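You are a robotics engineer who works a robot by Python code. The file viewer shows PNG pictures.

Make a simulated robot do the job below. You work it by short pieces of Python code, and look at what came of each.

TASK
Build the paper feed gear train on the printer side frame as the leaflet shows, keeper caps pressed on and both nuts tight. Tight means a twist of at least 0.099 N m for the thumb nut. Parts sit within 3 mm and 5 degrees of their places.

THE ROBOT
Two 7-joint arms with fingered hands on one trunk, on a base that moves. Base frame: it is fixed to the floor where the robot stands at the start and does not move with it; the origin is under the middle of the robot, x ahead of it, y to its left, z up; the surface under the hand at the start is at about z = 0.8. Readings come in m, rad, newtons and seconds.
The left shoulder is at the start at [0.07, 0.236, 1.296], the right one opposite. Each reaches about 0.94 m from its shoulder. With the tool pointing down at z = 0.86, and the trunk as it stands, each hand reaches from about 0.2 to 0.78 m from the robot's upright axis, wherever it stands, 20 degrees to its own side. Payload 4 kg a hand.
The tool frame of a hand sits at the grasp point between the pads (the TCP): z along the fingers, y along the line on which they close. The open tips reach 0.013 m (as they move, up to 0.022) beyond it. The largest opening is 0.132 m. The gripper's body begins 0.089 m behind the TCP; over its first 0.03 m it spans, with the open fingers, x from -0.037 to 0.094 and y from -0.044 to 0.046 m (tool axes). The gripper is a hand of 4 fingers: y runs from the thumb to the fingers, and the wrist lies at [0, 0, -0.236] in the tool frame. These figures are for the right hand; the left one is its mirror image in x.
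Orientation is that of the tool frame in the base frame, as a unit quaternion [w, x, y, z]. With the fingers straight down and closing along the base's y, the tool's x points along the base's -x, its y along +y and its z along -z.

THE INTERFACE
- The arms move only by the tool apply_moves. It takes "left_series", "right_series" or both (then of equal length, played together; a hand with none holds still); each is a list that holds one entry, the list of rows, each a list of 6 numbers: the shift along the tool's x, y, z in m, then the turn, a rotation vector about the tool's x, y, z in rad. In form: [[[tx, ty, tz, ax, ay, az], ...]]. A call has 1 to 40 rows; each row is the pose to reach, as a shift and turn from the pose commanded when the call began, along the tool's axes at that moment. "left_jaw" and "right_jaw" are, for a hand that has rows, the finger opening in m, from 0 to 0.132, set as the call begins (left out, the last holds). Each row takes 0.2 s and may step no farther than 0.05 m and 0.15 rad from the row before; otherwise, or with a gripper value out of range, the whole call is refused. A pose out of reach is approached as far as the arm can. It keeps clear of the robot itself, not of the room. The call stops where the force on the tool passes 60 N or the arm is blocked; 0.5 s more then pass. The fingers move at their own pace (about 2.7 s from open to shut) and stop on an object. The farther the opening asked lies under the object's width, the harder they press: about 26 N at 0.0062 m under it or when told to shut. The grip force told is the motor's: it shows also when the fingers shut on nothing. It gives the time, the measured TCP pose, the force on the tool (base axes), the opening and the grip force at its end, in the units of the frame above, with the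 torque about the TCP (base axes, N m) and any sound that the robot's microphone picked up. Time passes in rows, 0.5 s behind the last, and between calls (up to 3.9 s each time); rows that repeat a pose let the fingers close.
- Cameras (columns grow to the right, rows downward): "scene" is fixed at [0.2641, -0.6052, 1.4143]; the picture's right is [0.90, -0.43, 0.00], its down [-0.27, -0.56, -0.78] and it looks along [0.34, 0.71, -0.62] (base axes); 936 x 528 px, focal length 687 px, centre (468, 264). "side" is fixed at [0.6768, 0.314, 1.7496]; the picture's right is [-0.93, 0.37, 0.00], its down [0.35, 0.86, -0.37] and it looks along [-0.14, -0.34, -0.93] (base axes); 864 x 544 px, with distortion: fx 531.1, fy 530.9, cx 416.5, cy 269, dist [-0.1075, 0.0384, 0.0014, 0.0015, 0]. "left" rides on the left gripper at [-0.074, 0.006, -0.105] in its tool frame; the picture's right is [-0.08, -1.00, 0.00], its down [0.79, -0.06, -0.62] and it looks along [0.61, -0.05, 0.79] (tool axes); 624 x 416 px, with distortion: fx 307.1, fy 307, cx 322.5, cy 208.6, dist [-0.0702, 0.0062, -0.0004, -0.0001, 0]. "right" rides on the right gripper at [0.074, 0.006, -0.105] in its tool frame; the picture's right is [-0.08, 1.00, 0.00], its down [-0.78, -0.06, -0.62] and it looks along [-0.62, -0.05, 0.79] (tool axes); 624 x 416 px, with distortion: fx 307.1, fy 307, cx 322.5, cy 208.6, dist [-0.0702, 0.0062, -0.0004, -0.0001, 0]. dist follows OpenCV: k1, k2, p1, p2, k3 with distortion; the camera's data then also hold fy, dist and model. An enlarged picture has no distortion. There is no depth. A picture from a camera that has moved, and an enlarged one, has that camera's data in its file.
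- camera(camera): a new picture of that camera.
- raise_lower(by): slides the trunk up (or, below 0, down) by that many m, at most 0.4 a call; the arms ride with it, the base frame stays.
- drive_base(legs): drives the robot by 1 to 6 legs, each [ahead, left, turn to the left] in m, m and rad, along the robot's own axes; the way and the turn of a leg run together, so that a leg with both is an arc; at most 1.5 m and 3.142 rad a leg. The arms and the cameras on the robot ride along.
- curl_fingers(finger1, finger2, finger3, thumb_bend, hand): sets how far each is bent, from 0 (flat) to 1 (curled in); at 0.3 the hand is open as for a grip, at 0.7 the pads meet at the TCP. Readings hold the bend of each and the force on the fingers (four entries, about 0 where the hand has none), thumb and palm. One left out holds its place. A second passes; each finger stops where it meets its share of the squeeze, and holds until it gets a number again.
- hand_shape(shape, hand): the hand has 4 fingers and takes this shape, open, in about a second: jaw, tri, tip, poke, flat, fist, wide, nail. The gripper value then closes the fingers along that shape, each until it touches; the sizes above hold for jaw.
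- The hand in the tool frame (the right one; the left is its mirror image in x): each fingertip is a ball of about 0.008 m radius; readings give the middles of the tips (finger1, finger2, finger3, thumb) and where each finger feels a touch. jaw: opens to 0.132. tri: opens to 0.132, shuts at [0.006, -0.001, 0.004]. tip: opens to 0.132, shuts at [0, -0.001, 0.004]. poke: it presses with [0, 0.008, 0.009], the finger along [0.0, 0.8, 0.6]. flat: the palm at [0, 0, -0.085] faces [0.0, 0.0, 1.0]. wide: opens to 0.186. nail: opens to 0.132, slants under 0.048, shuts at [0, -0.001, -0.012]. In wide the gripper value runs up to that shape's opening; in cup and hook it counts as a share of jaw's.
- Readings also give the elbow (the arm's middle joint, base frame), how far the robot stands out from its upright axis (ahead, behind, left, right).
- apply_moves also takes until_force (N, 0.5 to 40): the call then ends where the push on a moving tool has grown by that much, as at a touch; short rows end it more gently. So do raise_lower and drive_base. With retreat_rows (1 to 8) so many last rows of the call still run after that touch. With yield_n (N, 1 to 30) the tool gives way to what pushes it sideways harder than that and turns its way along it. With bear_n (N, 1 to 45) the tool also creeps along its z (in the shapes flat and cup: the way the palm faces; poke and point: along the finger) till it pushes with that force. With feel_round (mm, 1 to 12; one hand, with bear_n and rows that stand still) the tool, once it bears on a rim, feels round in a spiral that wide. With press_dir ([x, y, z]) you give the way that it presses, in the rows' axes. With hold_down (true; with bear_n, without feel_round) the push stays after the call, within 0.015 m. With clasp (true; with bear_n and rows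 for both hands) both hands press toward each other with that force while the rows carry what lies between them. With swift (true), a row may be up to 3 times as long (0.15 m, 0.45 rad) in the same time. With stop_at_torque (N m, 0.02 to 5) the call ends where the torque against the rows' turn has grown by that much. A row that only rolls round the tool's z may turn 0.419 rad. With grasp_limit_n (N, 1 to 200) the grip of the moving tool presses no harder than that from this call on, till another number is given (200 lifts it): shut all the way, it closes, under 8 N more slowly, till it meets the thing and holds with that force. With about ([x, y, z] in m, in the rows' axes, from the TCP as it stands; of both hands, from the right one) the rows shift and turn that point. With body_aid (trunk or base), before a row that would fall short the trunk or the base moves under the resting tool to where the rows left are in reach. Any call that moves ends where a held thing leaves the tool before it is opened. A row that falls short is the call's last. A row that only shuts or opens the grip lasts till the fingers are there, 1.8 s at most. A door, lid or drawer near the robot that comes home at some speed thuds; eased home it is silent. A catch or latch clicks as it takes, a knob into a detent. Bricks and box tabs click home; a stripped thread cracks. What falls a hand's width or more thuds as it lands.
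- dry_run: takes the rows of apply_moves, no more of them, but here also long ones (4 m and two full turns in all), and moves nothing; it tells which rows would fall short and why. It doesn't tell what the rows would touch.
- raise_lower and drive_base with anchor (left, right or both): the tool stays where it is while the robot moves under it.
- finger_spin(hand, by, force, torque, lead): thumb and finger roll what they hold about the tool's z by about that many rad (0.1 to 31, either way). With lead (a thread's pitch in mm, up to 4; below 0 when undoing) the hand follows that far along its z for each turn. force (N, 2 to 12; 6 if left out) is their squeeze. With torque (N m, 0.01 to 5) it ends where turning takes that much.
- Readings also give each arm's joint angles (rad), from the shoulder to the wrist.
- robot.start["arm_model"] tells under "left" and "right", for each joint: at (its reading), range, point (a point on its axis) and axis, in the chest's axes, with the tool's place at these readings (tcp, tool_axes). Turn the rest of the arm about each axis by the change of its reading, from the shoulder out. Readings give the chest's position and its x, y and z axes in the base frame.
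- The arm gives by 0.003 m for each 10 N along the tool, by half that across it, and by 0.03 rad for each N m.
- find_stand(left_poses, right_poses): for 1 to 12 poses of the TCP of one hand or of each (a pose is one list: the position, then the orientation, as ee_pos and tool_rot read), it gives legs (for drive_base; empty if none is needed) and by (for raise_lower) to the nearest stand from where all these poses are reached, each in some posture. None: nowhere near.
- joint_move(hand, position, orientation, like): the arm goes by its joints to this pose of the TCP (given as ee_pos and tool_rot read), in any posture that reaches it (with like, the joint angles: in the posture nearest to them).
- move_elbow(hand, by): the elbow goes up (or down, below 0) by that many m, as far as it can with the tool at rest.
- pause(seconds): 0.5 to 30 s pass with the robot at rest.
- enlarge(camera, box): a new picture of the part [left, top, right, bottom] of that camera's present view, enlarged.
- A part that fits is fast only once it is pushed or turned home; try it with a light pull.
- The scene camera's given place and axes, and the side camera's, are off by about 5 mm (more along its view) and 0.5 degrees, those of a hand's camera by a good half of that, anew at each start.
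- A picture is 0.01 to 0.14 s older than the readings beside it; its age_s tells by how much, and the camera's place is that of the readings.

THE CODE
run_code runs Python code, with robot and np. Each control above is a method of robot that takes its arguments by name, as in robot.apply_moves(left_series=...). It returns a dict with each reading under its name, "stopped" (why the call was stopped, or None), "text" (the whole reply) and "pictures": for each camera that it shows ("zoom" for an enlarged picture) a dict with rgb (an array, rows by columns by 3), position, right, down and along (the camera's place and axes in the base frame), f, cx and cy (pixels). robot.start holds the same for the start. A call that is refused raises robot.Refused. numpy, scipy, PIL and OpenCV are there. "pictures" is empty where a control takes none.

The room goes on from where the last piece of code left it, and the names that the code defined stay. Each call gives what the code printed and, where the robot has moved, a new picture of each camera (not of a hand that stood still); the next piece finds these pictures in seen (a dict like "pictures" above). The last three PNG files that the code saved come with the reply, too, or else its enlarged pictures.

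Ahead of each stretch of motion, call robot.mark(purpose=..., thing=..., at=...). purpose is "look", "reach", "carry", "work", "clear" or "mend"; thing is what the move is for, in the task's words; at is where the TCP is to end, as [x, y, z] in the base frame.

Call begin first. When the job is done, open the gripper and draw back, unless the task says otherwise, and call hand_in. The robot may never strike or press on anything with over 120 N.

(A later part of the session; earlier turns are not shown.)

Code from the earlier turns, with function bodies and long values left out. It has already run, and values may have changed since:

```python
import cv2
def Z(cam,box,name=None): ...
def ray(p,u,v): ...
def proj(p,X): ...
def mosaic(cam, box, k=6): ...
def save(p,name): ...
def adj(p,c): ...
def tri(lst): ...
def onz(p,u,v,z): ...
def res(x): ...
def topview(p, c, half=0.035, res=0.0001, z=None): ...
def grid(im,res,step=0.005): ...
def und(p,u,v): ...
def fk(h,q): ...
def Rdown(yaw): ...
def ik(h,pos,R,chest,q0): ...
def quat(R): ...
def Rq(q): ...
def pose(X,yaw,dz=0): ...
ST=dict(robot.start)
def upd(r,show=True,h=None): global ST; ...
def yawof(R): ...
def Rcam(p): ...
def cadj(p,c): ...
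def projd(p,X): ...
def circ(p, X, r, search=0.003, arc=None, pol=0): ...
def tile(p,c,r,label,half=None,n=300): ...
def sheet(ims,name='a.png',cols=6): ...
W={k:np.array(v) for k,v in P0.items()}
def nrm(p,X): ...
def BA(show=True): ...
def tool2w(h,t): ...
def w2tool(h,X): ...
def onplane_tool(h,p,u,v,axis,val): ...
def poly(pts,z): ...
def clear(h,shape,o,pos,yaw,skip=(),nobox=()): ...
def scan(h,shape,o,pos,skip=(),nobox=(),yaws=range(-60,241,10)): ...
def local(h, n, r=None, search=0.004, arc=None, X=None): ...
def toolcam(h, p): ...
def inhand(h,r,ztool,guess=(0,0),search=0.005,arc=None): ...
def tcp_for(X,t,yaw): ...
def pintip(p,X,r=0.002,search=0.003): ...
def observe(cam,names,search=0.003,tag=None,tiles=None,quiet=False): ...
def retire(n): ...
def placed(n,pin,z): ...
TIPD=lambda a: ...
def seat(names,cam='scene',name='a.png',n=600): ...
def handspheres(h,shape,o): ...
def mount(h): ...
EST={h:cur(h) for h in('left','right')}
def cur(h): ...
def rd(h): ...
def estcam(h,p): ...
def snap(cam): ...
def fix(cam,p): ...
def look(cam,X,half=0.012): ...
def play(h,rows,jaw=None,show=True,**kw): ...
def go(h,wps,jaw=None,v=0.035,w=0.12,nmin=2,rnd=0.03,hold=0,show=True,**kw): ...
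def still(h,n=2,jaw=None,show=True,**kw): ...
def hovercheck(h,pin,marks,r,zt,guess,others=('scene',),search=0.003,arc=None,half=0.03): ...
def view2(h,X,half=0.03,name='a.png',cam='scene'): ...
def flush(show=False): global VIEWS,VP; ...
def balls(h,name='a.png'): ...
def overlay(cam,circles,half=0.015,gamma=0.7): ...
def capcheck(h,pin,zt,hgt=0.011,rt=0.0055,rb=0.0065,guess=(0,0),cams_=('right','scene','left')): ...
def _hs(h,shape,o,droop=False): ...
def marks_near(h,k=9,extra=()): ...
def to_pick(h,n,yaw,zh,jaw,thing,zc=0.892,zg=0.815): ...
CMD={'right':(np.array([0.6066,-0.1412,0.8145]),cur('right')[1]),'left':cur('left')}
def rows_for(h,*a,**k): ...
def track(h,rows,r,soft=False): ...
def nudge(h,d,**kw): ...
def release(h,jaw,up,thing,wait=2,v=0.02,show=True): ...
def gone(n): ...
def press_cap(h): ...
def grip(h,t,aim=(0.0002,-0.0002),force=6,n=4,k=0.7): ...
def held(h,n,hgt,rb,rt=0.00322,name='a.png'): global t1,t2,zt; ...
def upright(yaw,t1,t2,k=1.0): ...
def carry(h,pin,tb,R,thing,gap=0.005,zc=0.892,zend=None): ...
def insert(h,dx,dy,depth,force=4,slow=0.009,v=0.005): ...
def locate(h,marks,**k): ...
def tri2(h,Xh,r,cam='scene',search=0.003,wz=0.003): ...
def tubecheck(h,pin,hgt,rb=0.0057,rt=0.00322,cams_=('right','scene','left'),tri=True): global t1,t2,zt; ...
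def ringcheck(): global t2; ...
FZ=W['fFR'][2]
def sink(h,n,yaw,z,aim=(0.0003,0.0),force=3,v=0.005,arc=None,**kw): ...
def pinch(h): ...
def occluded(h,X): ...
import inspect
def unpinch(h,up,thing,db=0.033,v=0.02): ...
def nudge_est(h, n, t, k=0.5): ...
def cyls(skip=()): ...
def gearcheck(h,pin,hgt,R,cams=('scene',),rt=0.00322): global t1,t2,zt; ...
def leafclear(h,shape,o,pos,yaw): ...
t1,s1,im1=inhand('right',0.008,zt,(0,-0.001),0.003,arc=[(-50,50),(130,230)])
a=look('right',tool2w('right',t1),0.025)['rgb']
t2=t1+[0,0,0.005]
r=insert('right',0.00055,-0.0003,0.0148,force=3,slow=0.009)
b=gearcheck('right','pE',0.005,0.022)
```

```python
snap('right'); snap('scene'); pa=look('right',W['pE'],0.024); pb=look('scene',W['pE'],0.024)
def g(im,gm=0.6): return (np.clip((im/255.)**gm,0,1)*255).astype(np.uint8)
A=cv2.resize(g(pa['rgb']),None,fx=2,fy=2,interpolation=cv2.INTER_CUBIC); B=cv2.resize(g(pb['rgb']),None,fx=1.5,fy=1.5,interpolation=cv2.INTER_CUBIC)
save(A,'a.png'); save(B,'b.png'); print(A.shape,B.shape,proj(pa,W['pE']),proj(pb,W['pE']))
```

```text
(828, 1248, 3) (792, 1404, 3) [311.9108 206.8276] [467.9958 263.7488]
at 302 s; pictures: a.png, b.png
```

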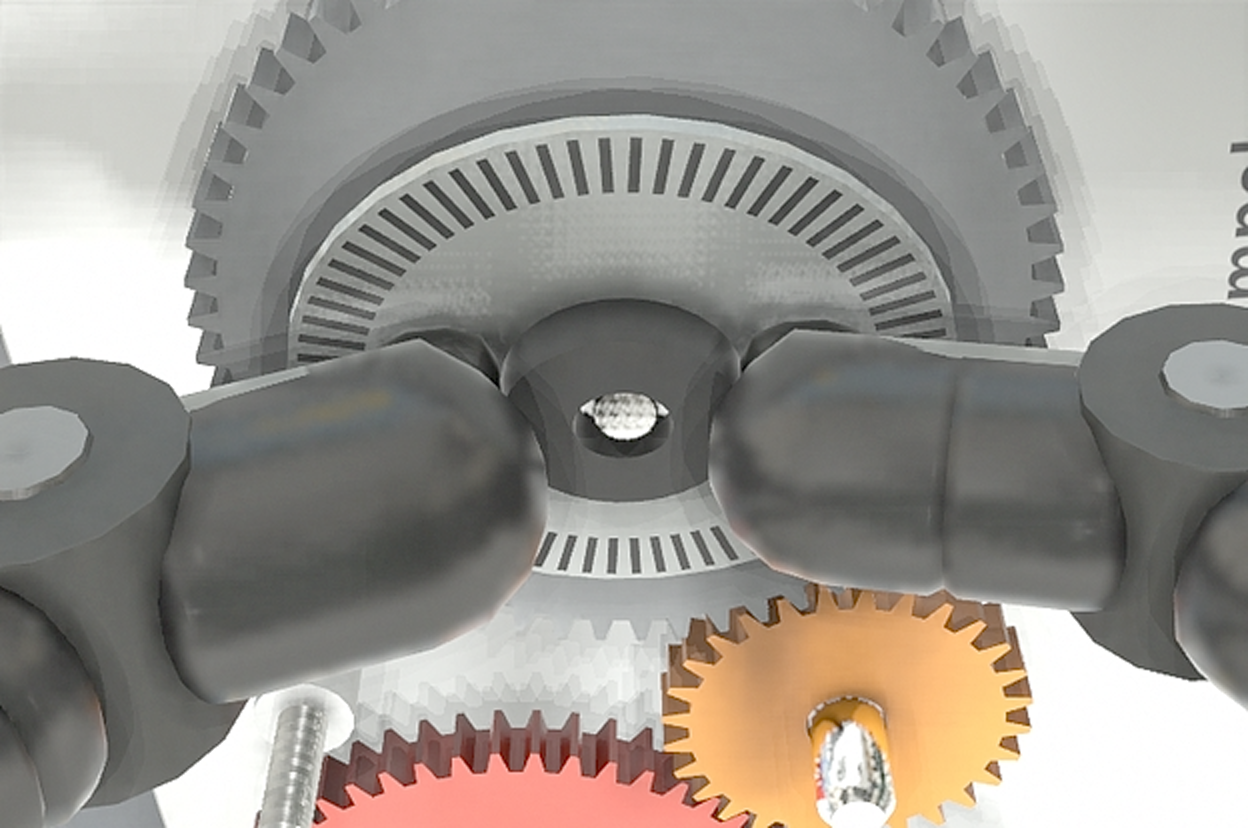

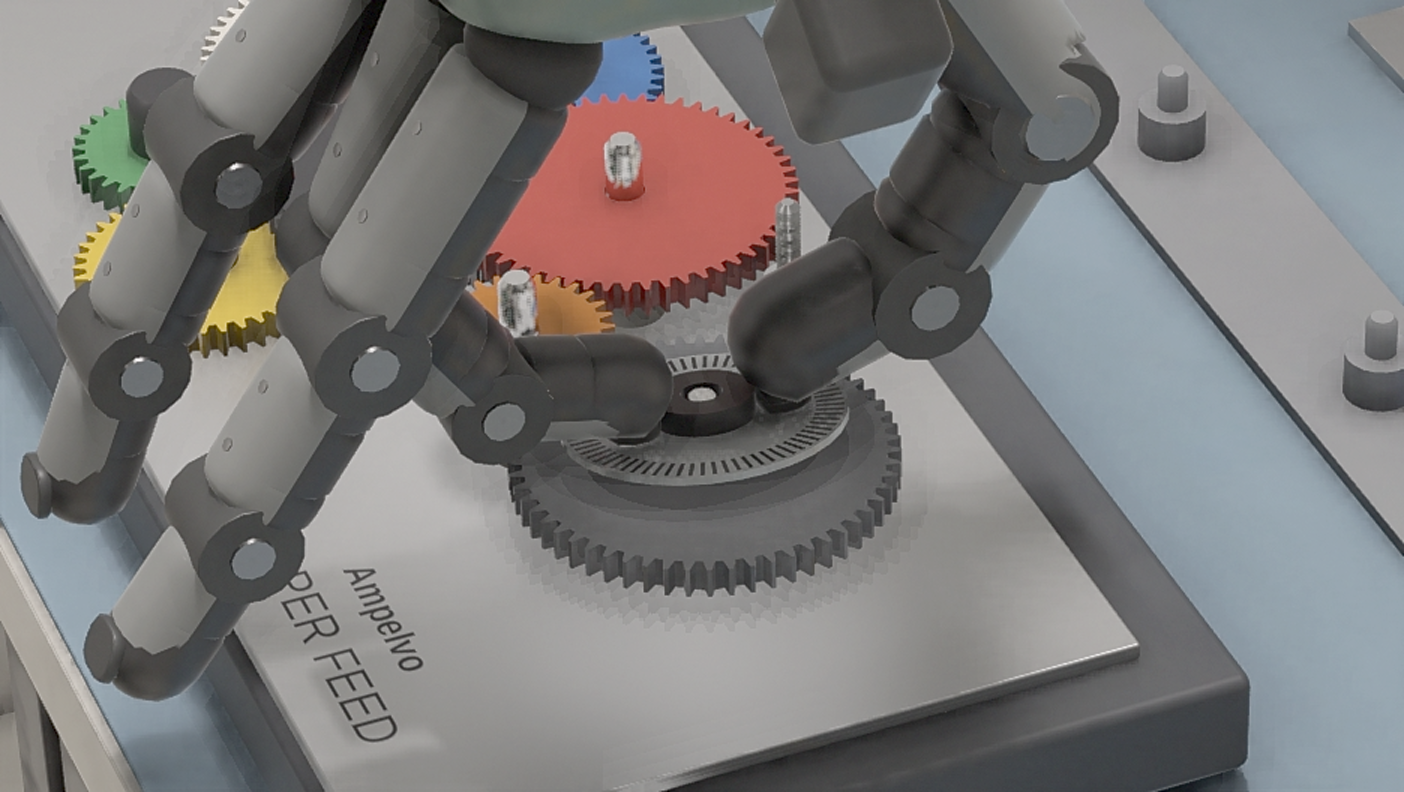

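```python
r=nudge('right',[(-0.0005,-0.0004,-0.001),(-0.0005,-0.0004,-0.0068)],v=0.0012,rnd=0,until_force=5); print(r['stopped'],r['right_touch'])
locate('right',[n for n in marks_near('right',11) if n!='pE'])
snap('right'); snap('scene'); pa=look('right',W['pE'],0.024); pb=look('scene',W['pE'],0.024)
save(np.hstack([g(pa['rgb']),g(pb['rgb'])[57:471,150:780]]),'a.png')
```

```text
right est [0.5557 0.0971 0.8463] rd [0.5556 0.0958 0.8467] yaw 87.9 F [0.5, 0.7, 1.4] T [0.01, 0.02, 0.01] open 0.0093 ff [0.0, 3.6, 0.0, 0.0, 4.2, 0.1] t 303.4
None [None, [-0.0004, 0.0058, -0.0044], None, [-0.0007, -0.0103, -0.0047]]
 locate ['pO', 'sR', 'pR', 'pK', 'pB'] pos [0.5558 0.0971 0.8472] seen-aim mm [0.1 0.  1. ] rot [-3.2 -1.6 -1. ] gain 0.30
at 303 s; pictures: scene, right, side, a.png
```

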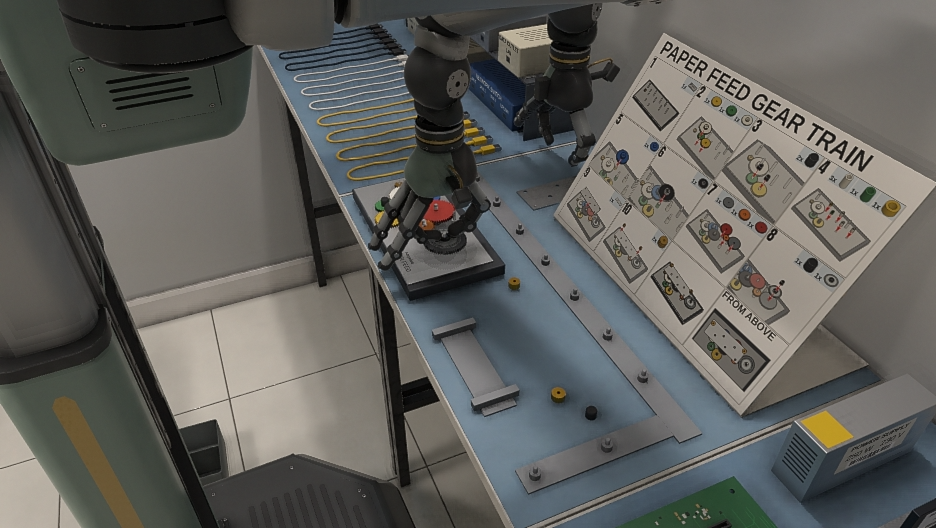

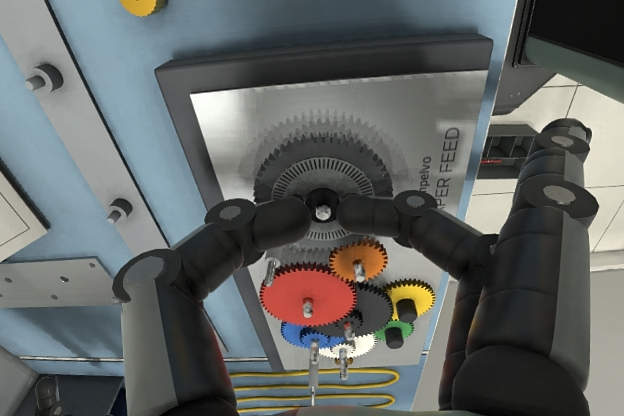

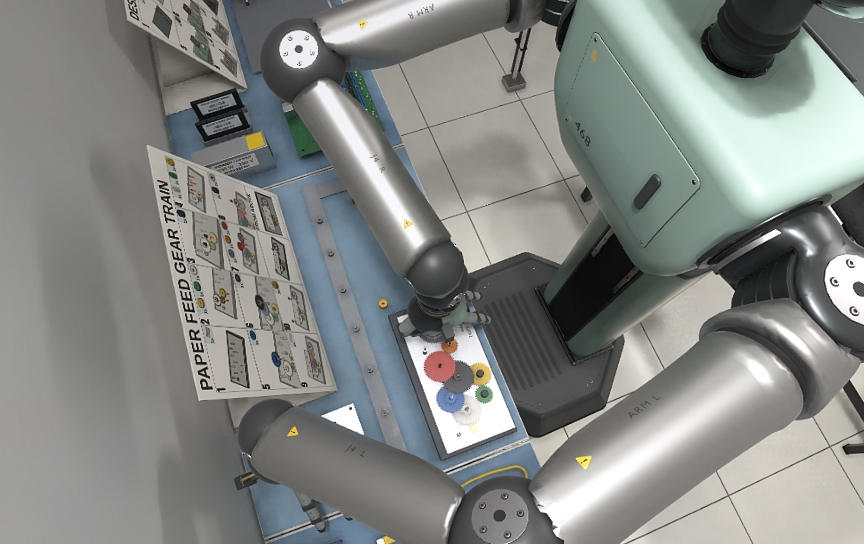

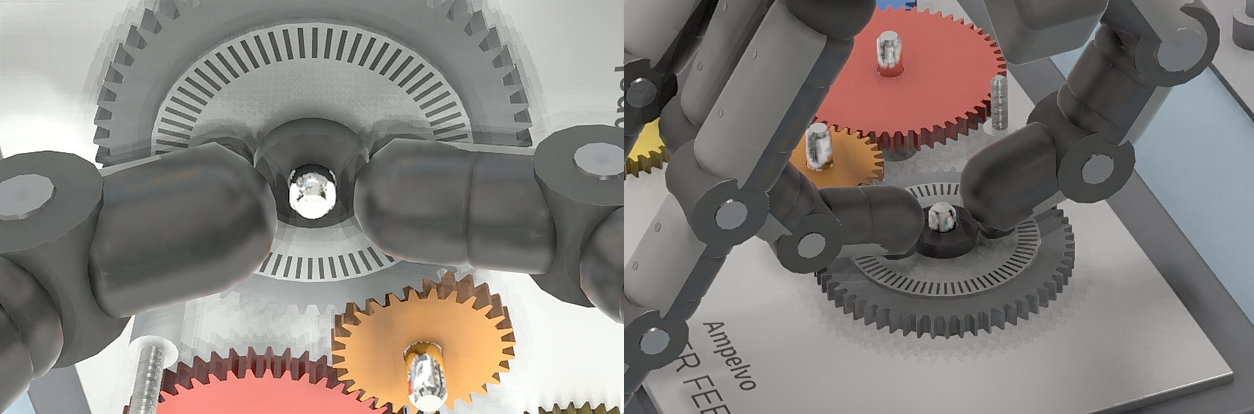

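```python
r=release('right',0.024,0.040,'encoder disc')
W['enc']=np.r_[W['pE'][:2],FZ+0.028]
locate('right',marks_near('right'))
snap('scene'); snap('right')
T=[tile(look(c,W['enc'],0.03),W['enc']-[0,0,0.0038],0.022,c+' enc',half=0.032,n=500) for c in ('scene','right')]
DROOP=True
scan('right','tip',0.026,[*W['cap2'][:2],0.815],skip=('cap2',),yaws=range(72,92,2))
robot.mark(purpose='reach',thing='keeper cap',at=[float(W['cap2'][0]),float(W['cap2'][1]),0.815])
upd(robot.hand_shape(shape='tip',hand='right'),False)
to_pick('right','cap2',82,0.838,0.026,'keeper cap',zc=0.886,zg=0.815)
T.append(inhand('right',0.0055,w2tool('right',W['cap2'])[2],w2tool('right',W['cap2'])[:2],0.003)[2]); T[-1]=cv2.resize(T[-1],(500,500))
save(np.hstack(T),'a.png'); print(ST['right_fingertips'])
```

```text
right est [0.5558 0.0971 0.8866] rd [0.5558 0.0961 0.8849] yaw 88.1 F [0.0, -0.1, -0.9] T [-0.01, 0.0, 0.0] open 0.0235 ff [0.1, 0.0, 0.1, 0.1, 0.1, 0.1] t 306.7
 locate ['pO', 'pR', 'pK', 'pB', 'pW', 'sL'] pos [0.5554 0.0971 0.8858] seen-aim mm [-0.4  0.1 -0.7] rot [-1.4 -1.7  0.6] gain 0.26
right tip 72:-1rest 74:0rest 76:2rest 78:4rest 80:6 82:8 84:6 86:3strip2 88:1strip2 90:-0strip2
right est [ 0.5954 -0.2138  0.838 ] rd [ 0.5968 -0.2154  0.8367] yaw 82.2 F [0.3, 0.4, 0.3] T [0.03, 0.03, 0.03] open 0.0276 ff [0.0, 0.1, 0.1, 0.1, 0.0, 0.0] t 310.7
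LOCATE FAILED
cap2 in tool [-0.      0.      0.0276]
[[0.023, 0.1024, -0.0119], [0.0001, 0.0216, 0.0052], [-0.0236, 0.1034, -0.0118], [-0.0004, -0.0229, 0.0025]]
at 311 s; pictures: scene, right, side, a.png
```

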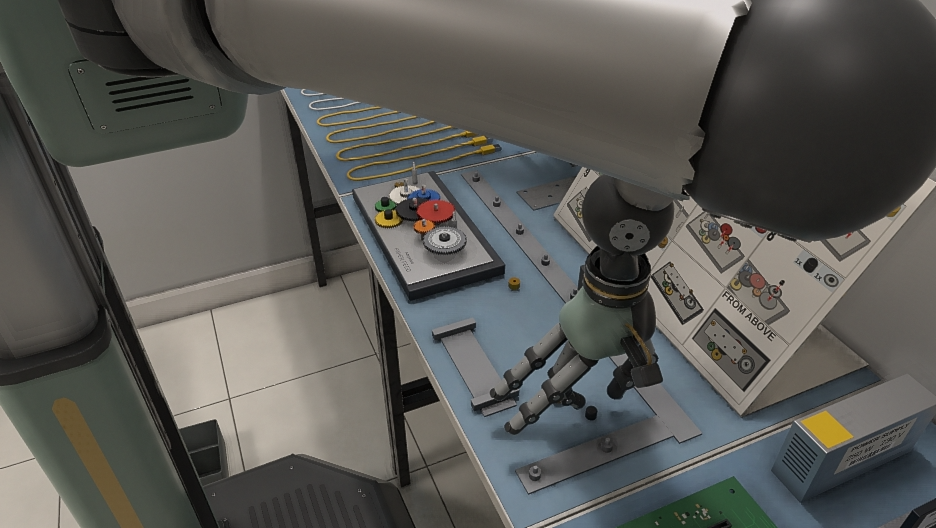

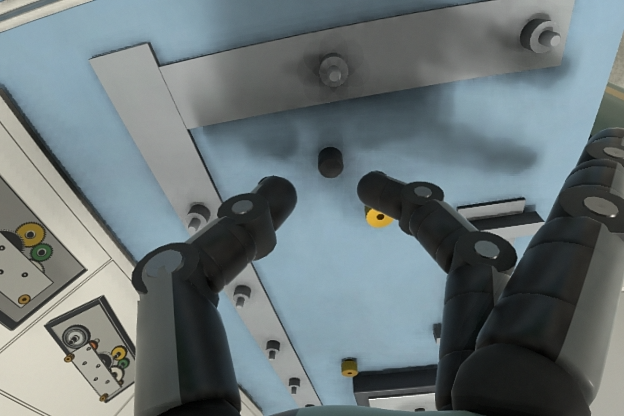

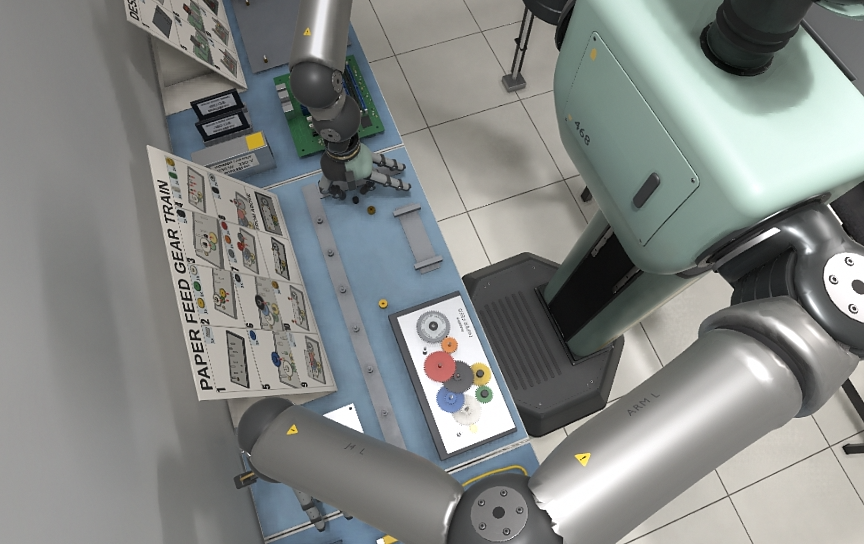

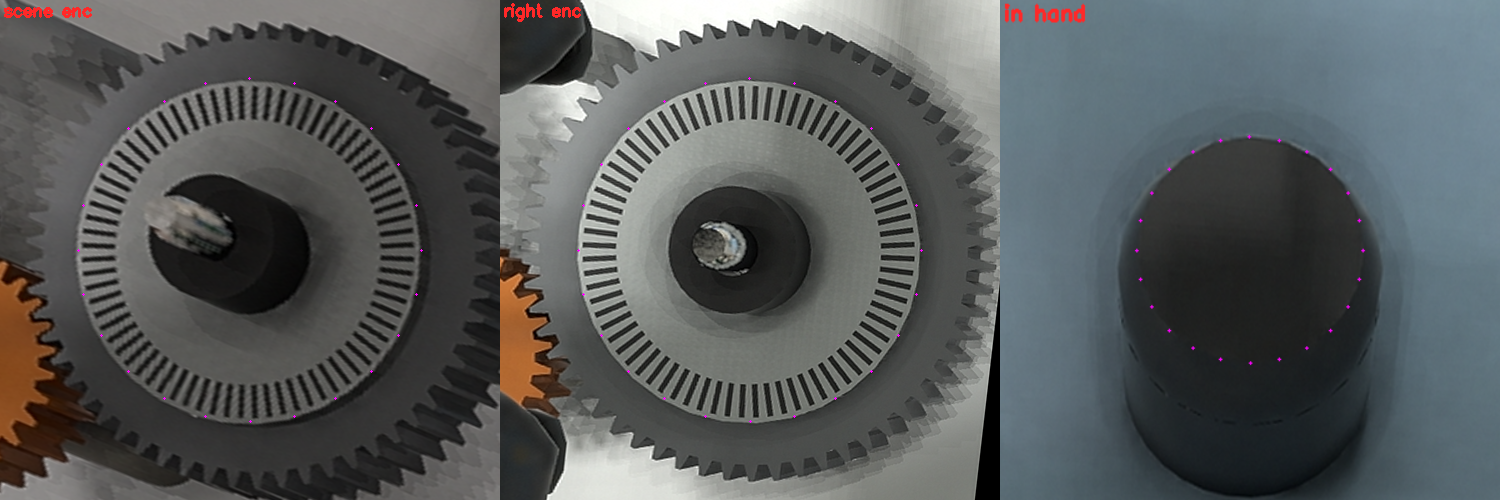

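```python
t_,s,im=inhand('right',0.0055,0.0272,(0,0),0.003); print('cap',t_,s)
nudge_est('right','cap2',t_,0.6)
t=sink('right','cap2',82,0.8135,aim=(0.0001,-0.0005),force=2.5,v=0.004)
print(ST['stopped'],ST['right_touch'],ST['right_finger forces'])
view2('right',W['cap2'],0.025,cam='scene')
```

```text
cap [0.0002 0.0017 0.0272] 4.662630081176758
right est [ 0.595  -0.2136  0.8139] rd [ 0.5954 -0.2154  0.8139] yaw 82.2 F [-0.1, -0.4, 0.2] T [-0.02, -0.03, 0.05] open 0.0272 ff [0.0, 0.0, 0.0, 0.0, 0.6, 0.0] t 313.0
  TEXT: ["stopped in row 8 (right hand): the force on the tool changed by as much as was asked; the commanded pose now lies on the row's line, as far along as the tool got"]
LOCATE FAILED
cap2 in tool [ 0.0001 -0.0005  0.0035] direct [ 0.0001 -0.0003  0.0035] 5.8 tips [[0.023, 0.1024, -0.0119], [0.0001, 0.0216, 0.0052], [-0.0236, 0.1034, -0.0118], [-0.0007, -0.0221, 0.0031]]
stopped in row 8 (right hand): the force on the tool changed by as much as was asked; the commanded pose now lies on the row's line, as far along as the tool got [None, None, None, [0.0015, -0.0251, 0.0142]] [0.0, 0.0, 0.0, 0.0, 0.6, 0.0]
at 313 s; pictures: scene, right, side, a.png
```

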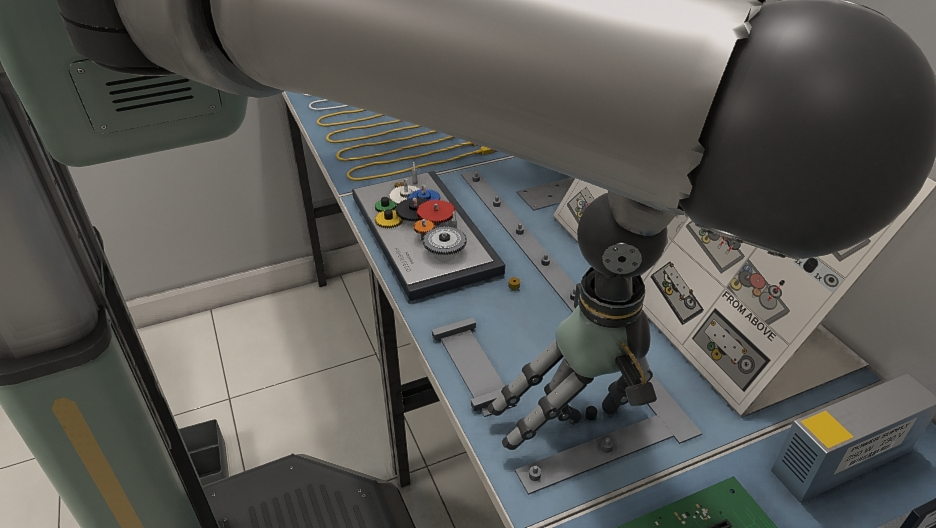

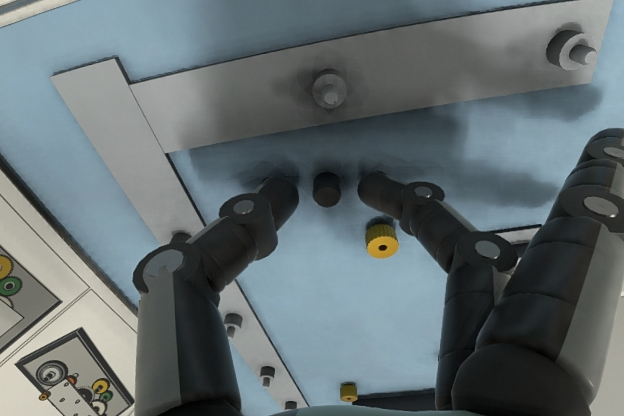

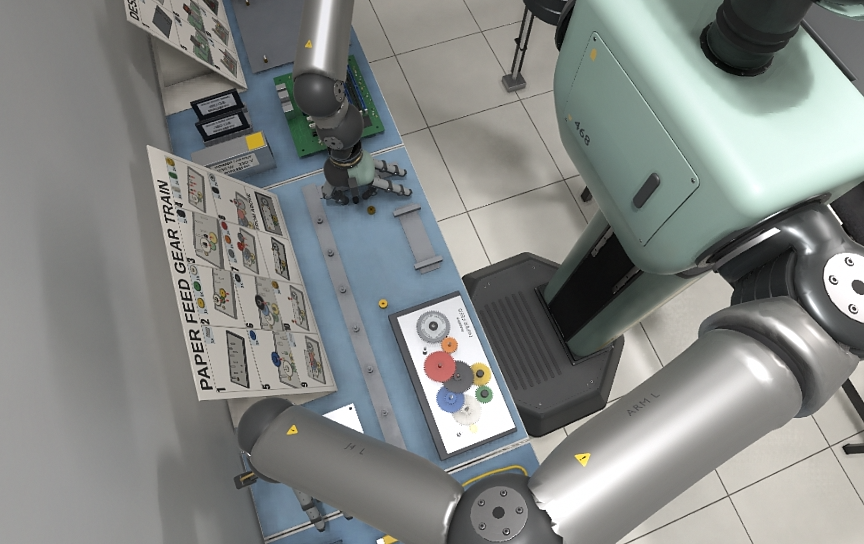

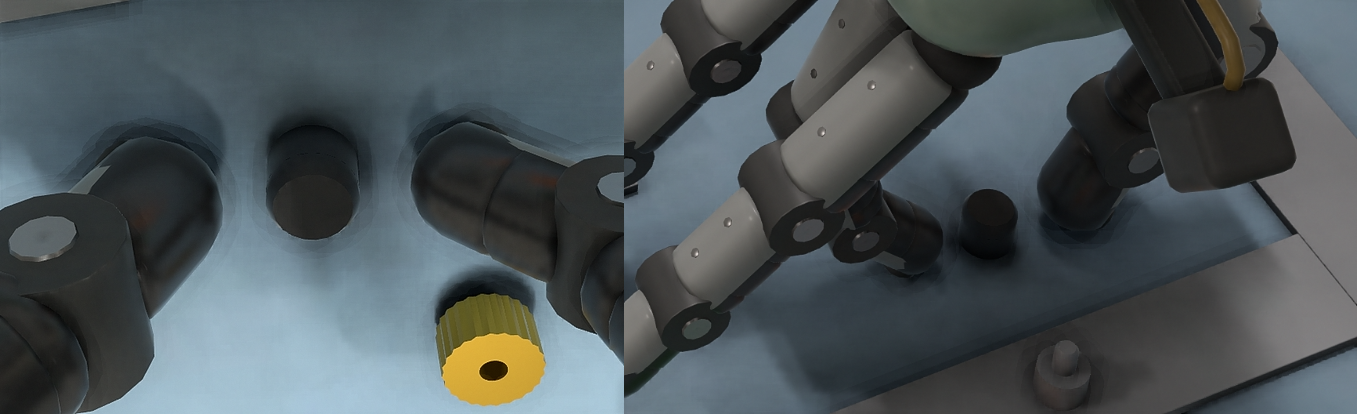

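```python
r=still('right',1,jaw=0.0,grasp_limit_n=6); print(r['right_fingertips'],r['right_touch'])
zt=w2tool('right',W['cap2'])[2]
t1,s1,im1=inhand('right',0.0055,zt,(0,0),0.003,arc=[(-50,50),(130,230)]); t2,s2,im2=inhand('right',0.0065,zt+0.011,t1[:2],0.002,arc=[(110,250)]); print(t1,s1,t2,s2)
save(np.hstack([im1,im2,g(look('right',tool2w('right',t1),0.02)['rgb'][:400])]),'b.png')
```

```text
right est [ 0.595  -0.2136  0.8139] rd [ 0.5957 -0.2141  0.8149] yaw 82.2 F [0.1, -1.1, 3.3] T [0.0, -0.07, -0.04] open 0.0105 ff [0.0, 4.7, 0.1, 0.1, 6.8, 0.0] t 315.5
[[0.0229, 0.08, 0.0039], [0.0003, 0.0126, 0.0037], [-0.0235, 0.0839, 0.0018], [-0.0003, -0.0145, 0.0027]] [None, [0.0001, 0.0053, 0.0049], None, [0.0002, -0.0082, 0.008]]
[ 0.0006 -0.      0.0035] 6.4987030029296875 [0.0019 0.0003 0.0145] 4.303393840789795
at 315 s; pictures: scene, right, side, b.png
```

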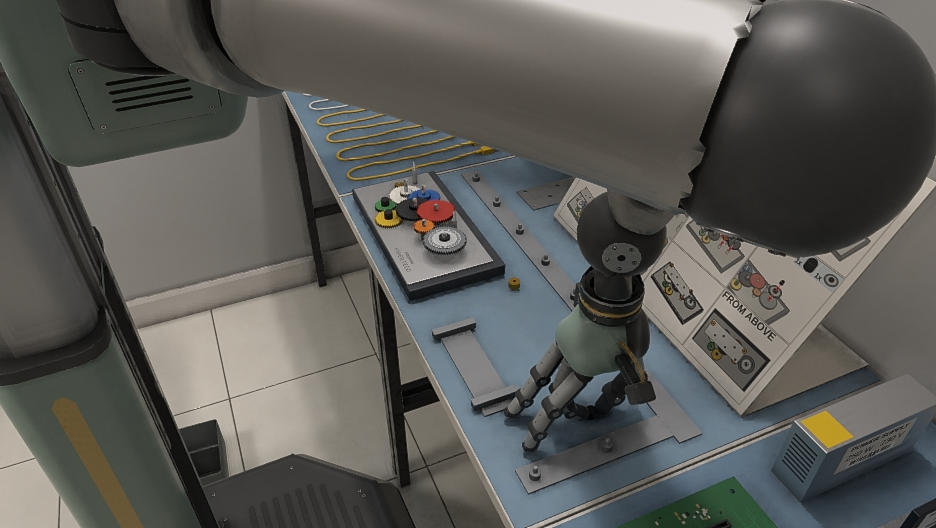

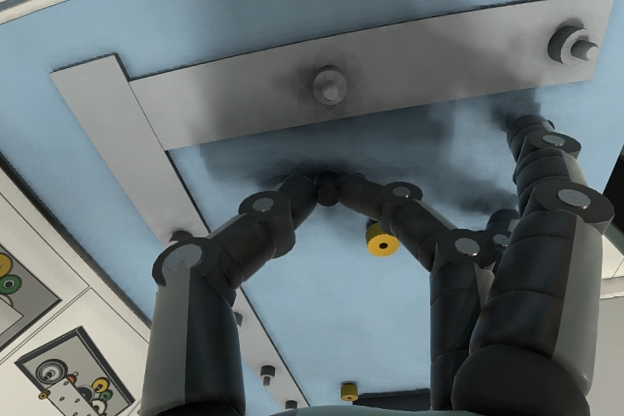

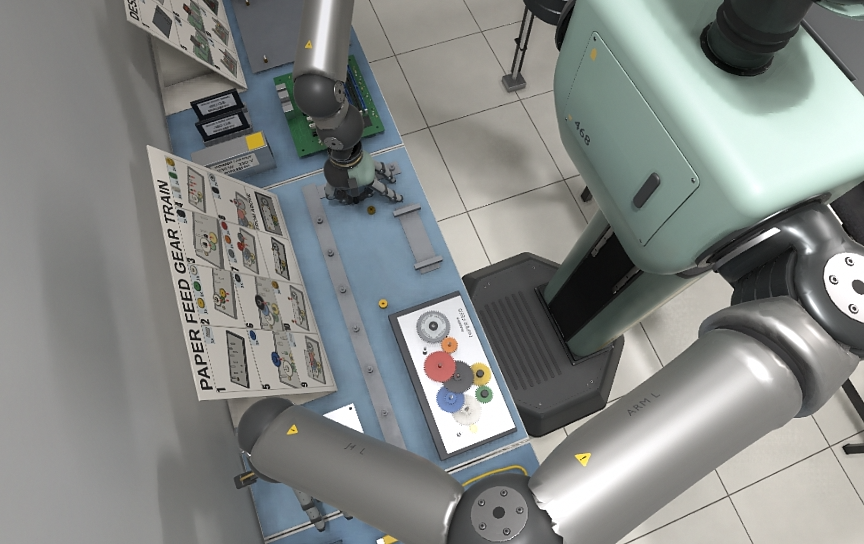

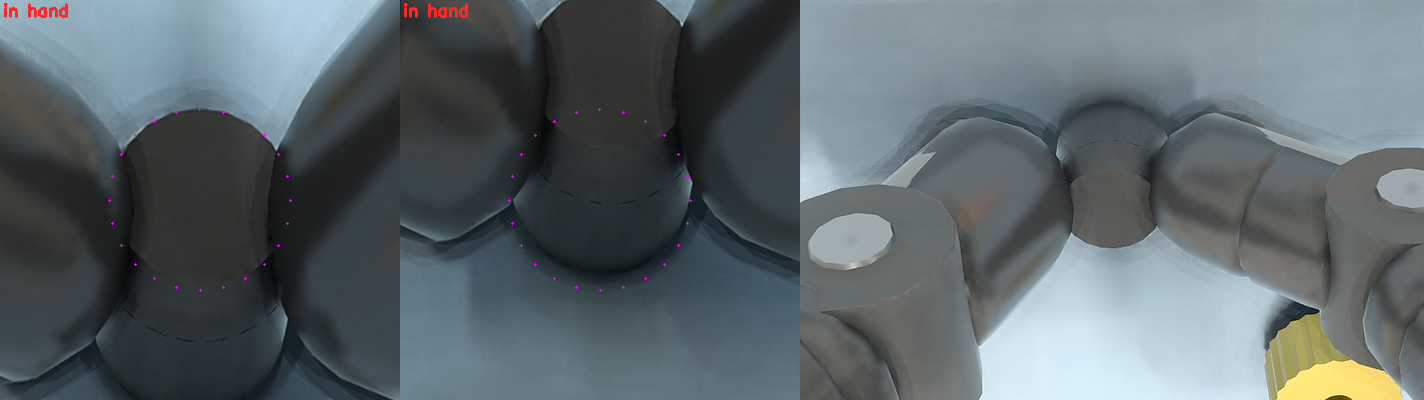

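```python
zt=0.0042; t1=np.array([0.0001,0.0,zt]); t2=t1+[0,0,0.011]; gone('cap2')
carry('right','pE',t2,86,'keeper cap',gap=0.005,zc=0.892,zend=0.866)
print(ST['right_fingertips'],ST['right_touch'])
b=capcheck('right','pE',zt,cams_=('right','scene'))
t1,s1,_=inhand('right',0.0055,zt,(0,0),0.003,arc=[(-50,50),(130,230)])
X,s=tri2('right',tool2w('right',t1),0.0055,'scene',0.003); print('tri',w2tool('right',X),s,(X-W['pE'])*1000,'aim-seen',(CMD['right'][0]-EST['right'][0])*1000)
```

```text
right est [0.558  0.0973 0.8764] rd [0.5571 0.097  0.8767] yaw 86.3 F [0.5, 0.1, 0.1] T [-0.01, 0.0, -0.01] open 0.0087 ff [0.0, 3.6, 0.0, 0.1, 4.2, 0.1] t 319.6
[[0.023, 0.0776, 0.0041], [0.0004, 0.0115, 0.0045], [-0.0235, 0.0839, 0.0018], [-0.0001, -0.0132, 0.0029]] [None, [-0.0001, 0.0057, 0.0075], None, [-0.0013, -0.0063, 0.0052]]
 locate ['pW', 'pB', 'pK', 'pO', 'pR', 'sL'] pos [0.5571 0.0981 0.8773] seen-aim mm [-0.9  0.8  0.9] rot [ 5.7 -0.6  4.9] gain 0.65
top [ 0.001  -0.0001  0.0042] 6.6 bottom [ 0.0006 -0.0011  0.0152] 7.9 top-pin [-0.89 -0.07 16.88] bottom-pin [0.2  0.36 5.88]
tri [-0.0001  0.0012  0.0041] 3.2799806594848633 [-2.0336  1.1658 16.9805] aim-seen [ 0.3182 -0.2974 -0.3106]
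at 320 s; pictures: scene, right, side, a.png
```

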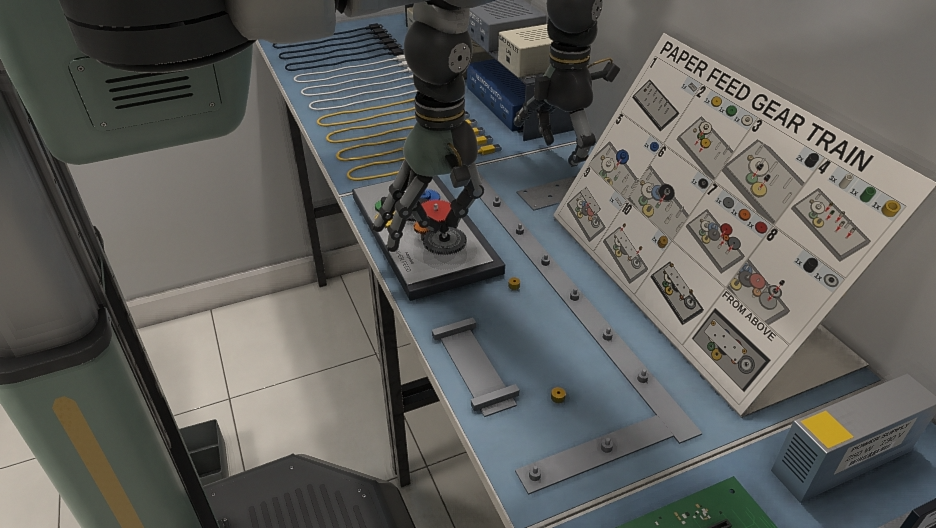

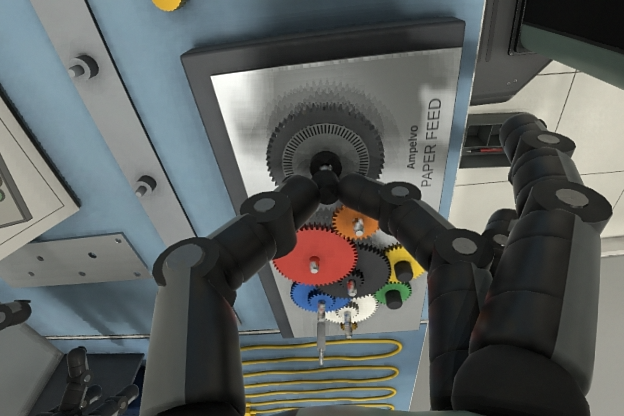

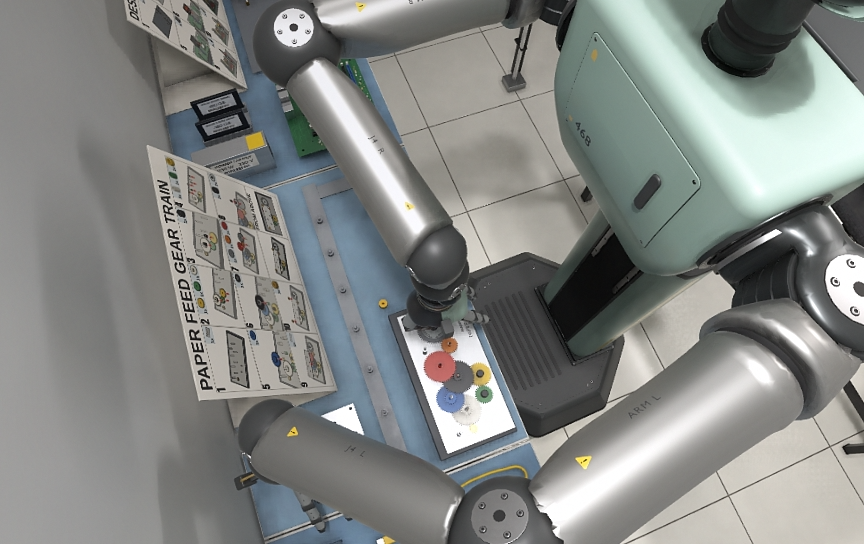

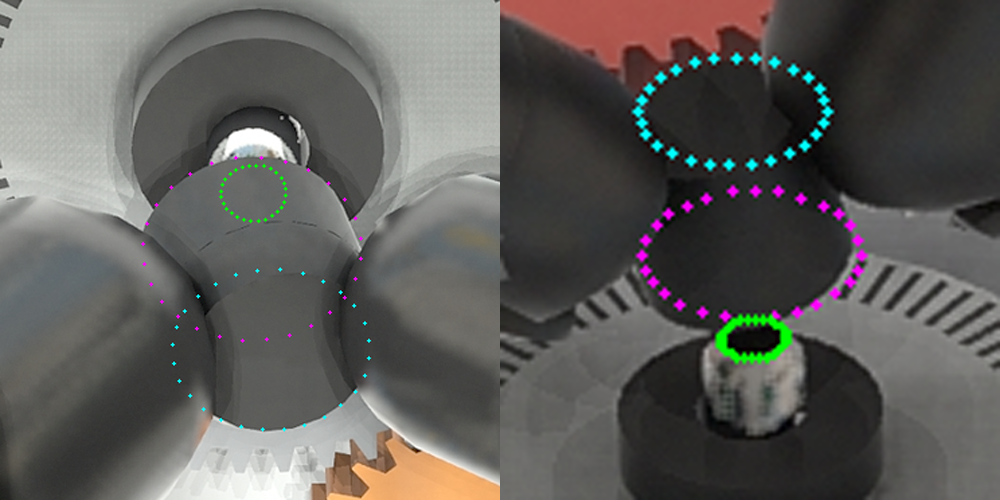

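```python
t1=np.array([0.0001,-0.0001,0.0055]); t2=np.array([-0.0003,-0.0011,0.0165]); zt=0.0055
R=upright(86,t1,t2,0.85); e=(EST['right'][0]-CMD['right'][0])*0.4
pA=W['pE']+[0,0,0.0022]-R@t2-e*[1,1,0]; pB_=W['pE']+[0,0,-0.0052]-R@t2-e*[1,1,0]
rows=rows_for('right',[(pA,R)],v=0.002,w=0.03,nmin=3)
rr=rows[-1]; p0,R0=CMD['right']
for k in np.linspace(0,1,7)[1:]: rows.append([float(a) for a in np.r_[R0.T@(pA+(pB_-pA)*k-p0),rr[3:]]])
print(len(rows))
r=play('right',rows,until_force=4); print(r['stopped'])
b=capcheck('right','pE',zt,cams_=('right','scene'))
```

```text
10
right est [0.5583 0.0972 0.8675] rd [0.5568 0.0964 0.8686] yaw 86.4 F [0.4, 0.7, 3.1] T [-0.02, -0.02, 0.01] open 0.0101 ff [0.1, 3.8, 0.0, 0.1, 4.1, 0.0] t 322.1
None
 locate ['pW', 'pB', 'pK', 'pO', 'pR', 'sL'] pos [0.5579 0.097  0.8694] seen-aim mm [-0.4 -0.2  1.9] rot [0.1 0.9 5.1] gain 0.41
top [-0.0006 -0.0002  0.0055] 5.5 bottom [-0.001  -0.0012  0.0165] 5.9 top-pin [-0.24  0.33  7.7 ] bottom-pin [-0.07  0.35 -3.36]
at 322 s; pictures: scene, right, side, a.png
```

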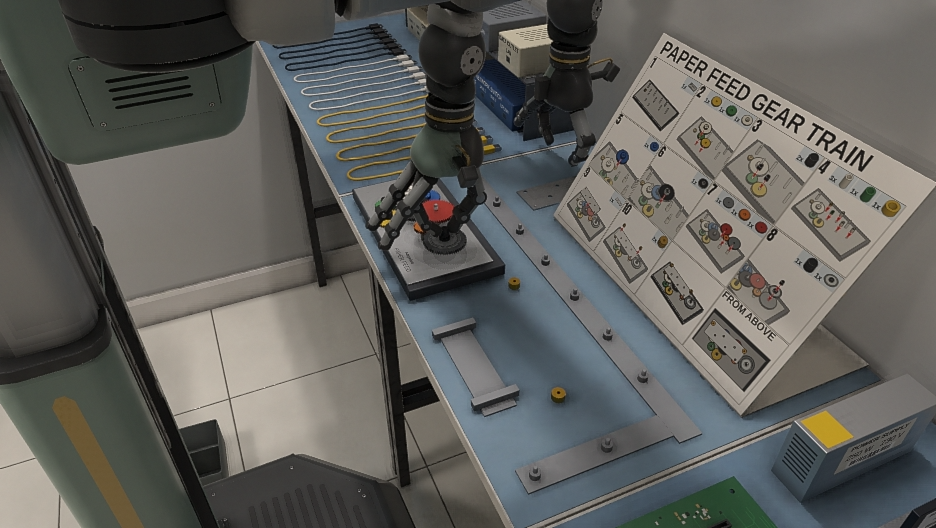

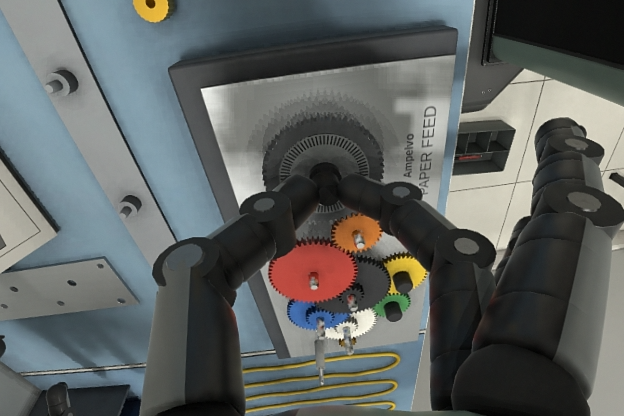

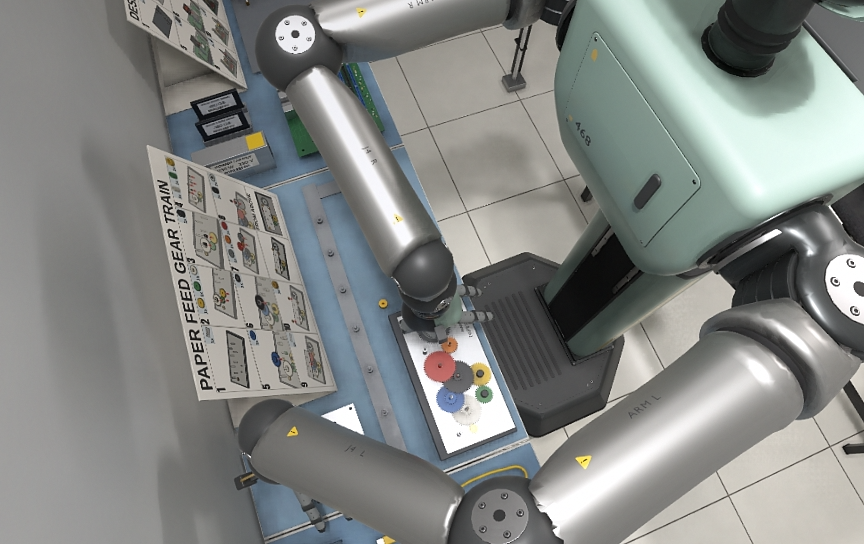

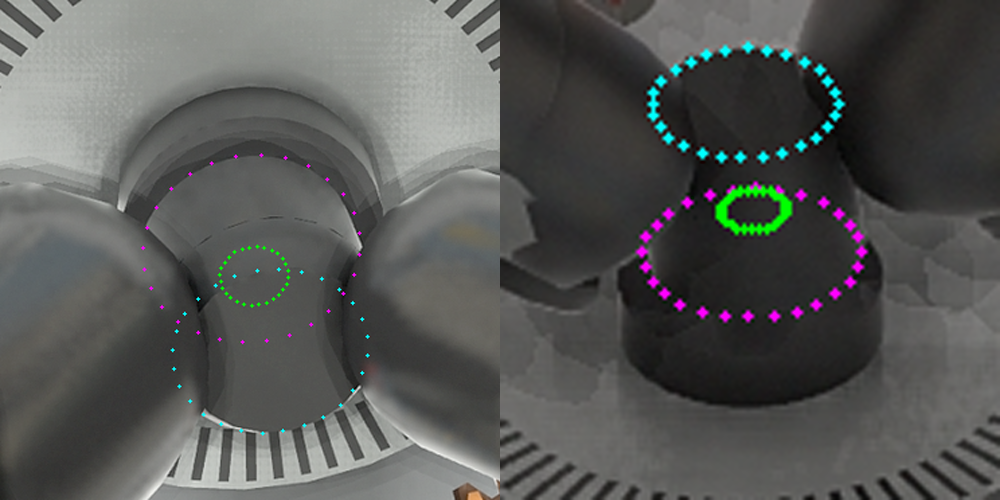

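```python
robot.mark(purpose='work',thing='keeper cap',at=[float(x) for x in CMD['right'][0]-[0,0,0.003]])
R0=CMD['right'][1]; dn=R0.T@np.array([0,0,-1.0])
r=play('right',[[float(a) for a in np.r_[dn*0.001*k,0,0,0]] for k in(0,0.8,1.6,2.4,3.2,4.0,4.8,5.6)],jaw=0.0,grasp_limit_n=16,until_force=14)
print(r['right_fingertips'],r['right_touch'])
b=capcheck('right','pE',zt,cams_=('right','scene'))
```

```text
right est [0.5581 0.0972 0.8683] rd [0.5578 0.0951 0.871 ] yaw 86.4 F [0.2, -1.7, 5.2] T [0.0, 0.03, -0.01] open 0.0093 ff [0.0, 4.2, 0.0, 0.0, 4.1, 0.0] t 324.4
  TEXT: ['heard: snap', "stopped in row 8 (right hand): the force on the tool changed by as much as was asked; the commanded pose now lies on the row's line, as far along as the tool got"]
[[0.0231, 0.0945, -0.0056], [-0.0003, 0.0095, 0.0029], [-0.0233, 0.0933, -0.0052], [-0.0005, -0.0106, 0.0031]] [None, [-0.0012, 0.0043, 0.0063], None, [-0.0012, -0.0049, 0.0069]]
 locate ['pW', 'pB', 'pK', 'pO', 'pR', 'sL'] pos [0.5588 0.0957 0.8706] seen-aim mm [ 0.6 -1.5  2.3] rot [-1.  -0.   3.7] gain 0.31
top [-0.0002  0.0003  0.0055] 4.8 bottom [0.0012 0.0004 0.0165] 5.2 top-pin [ 0.06 -1.43  8.95] bottom-pin [-0.96 -3.08 -1.96]
at 324 s; pictures: scene, side, a.png
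```

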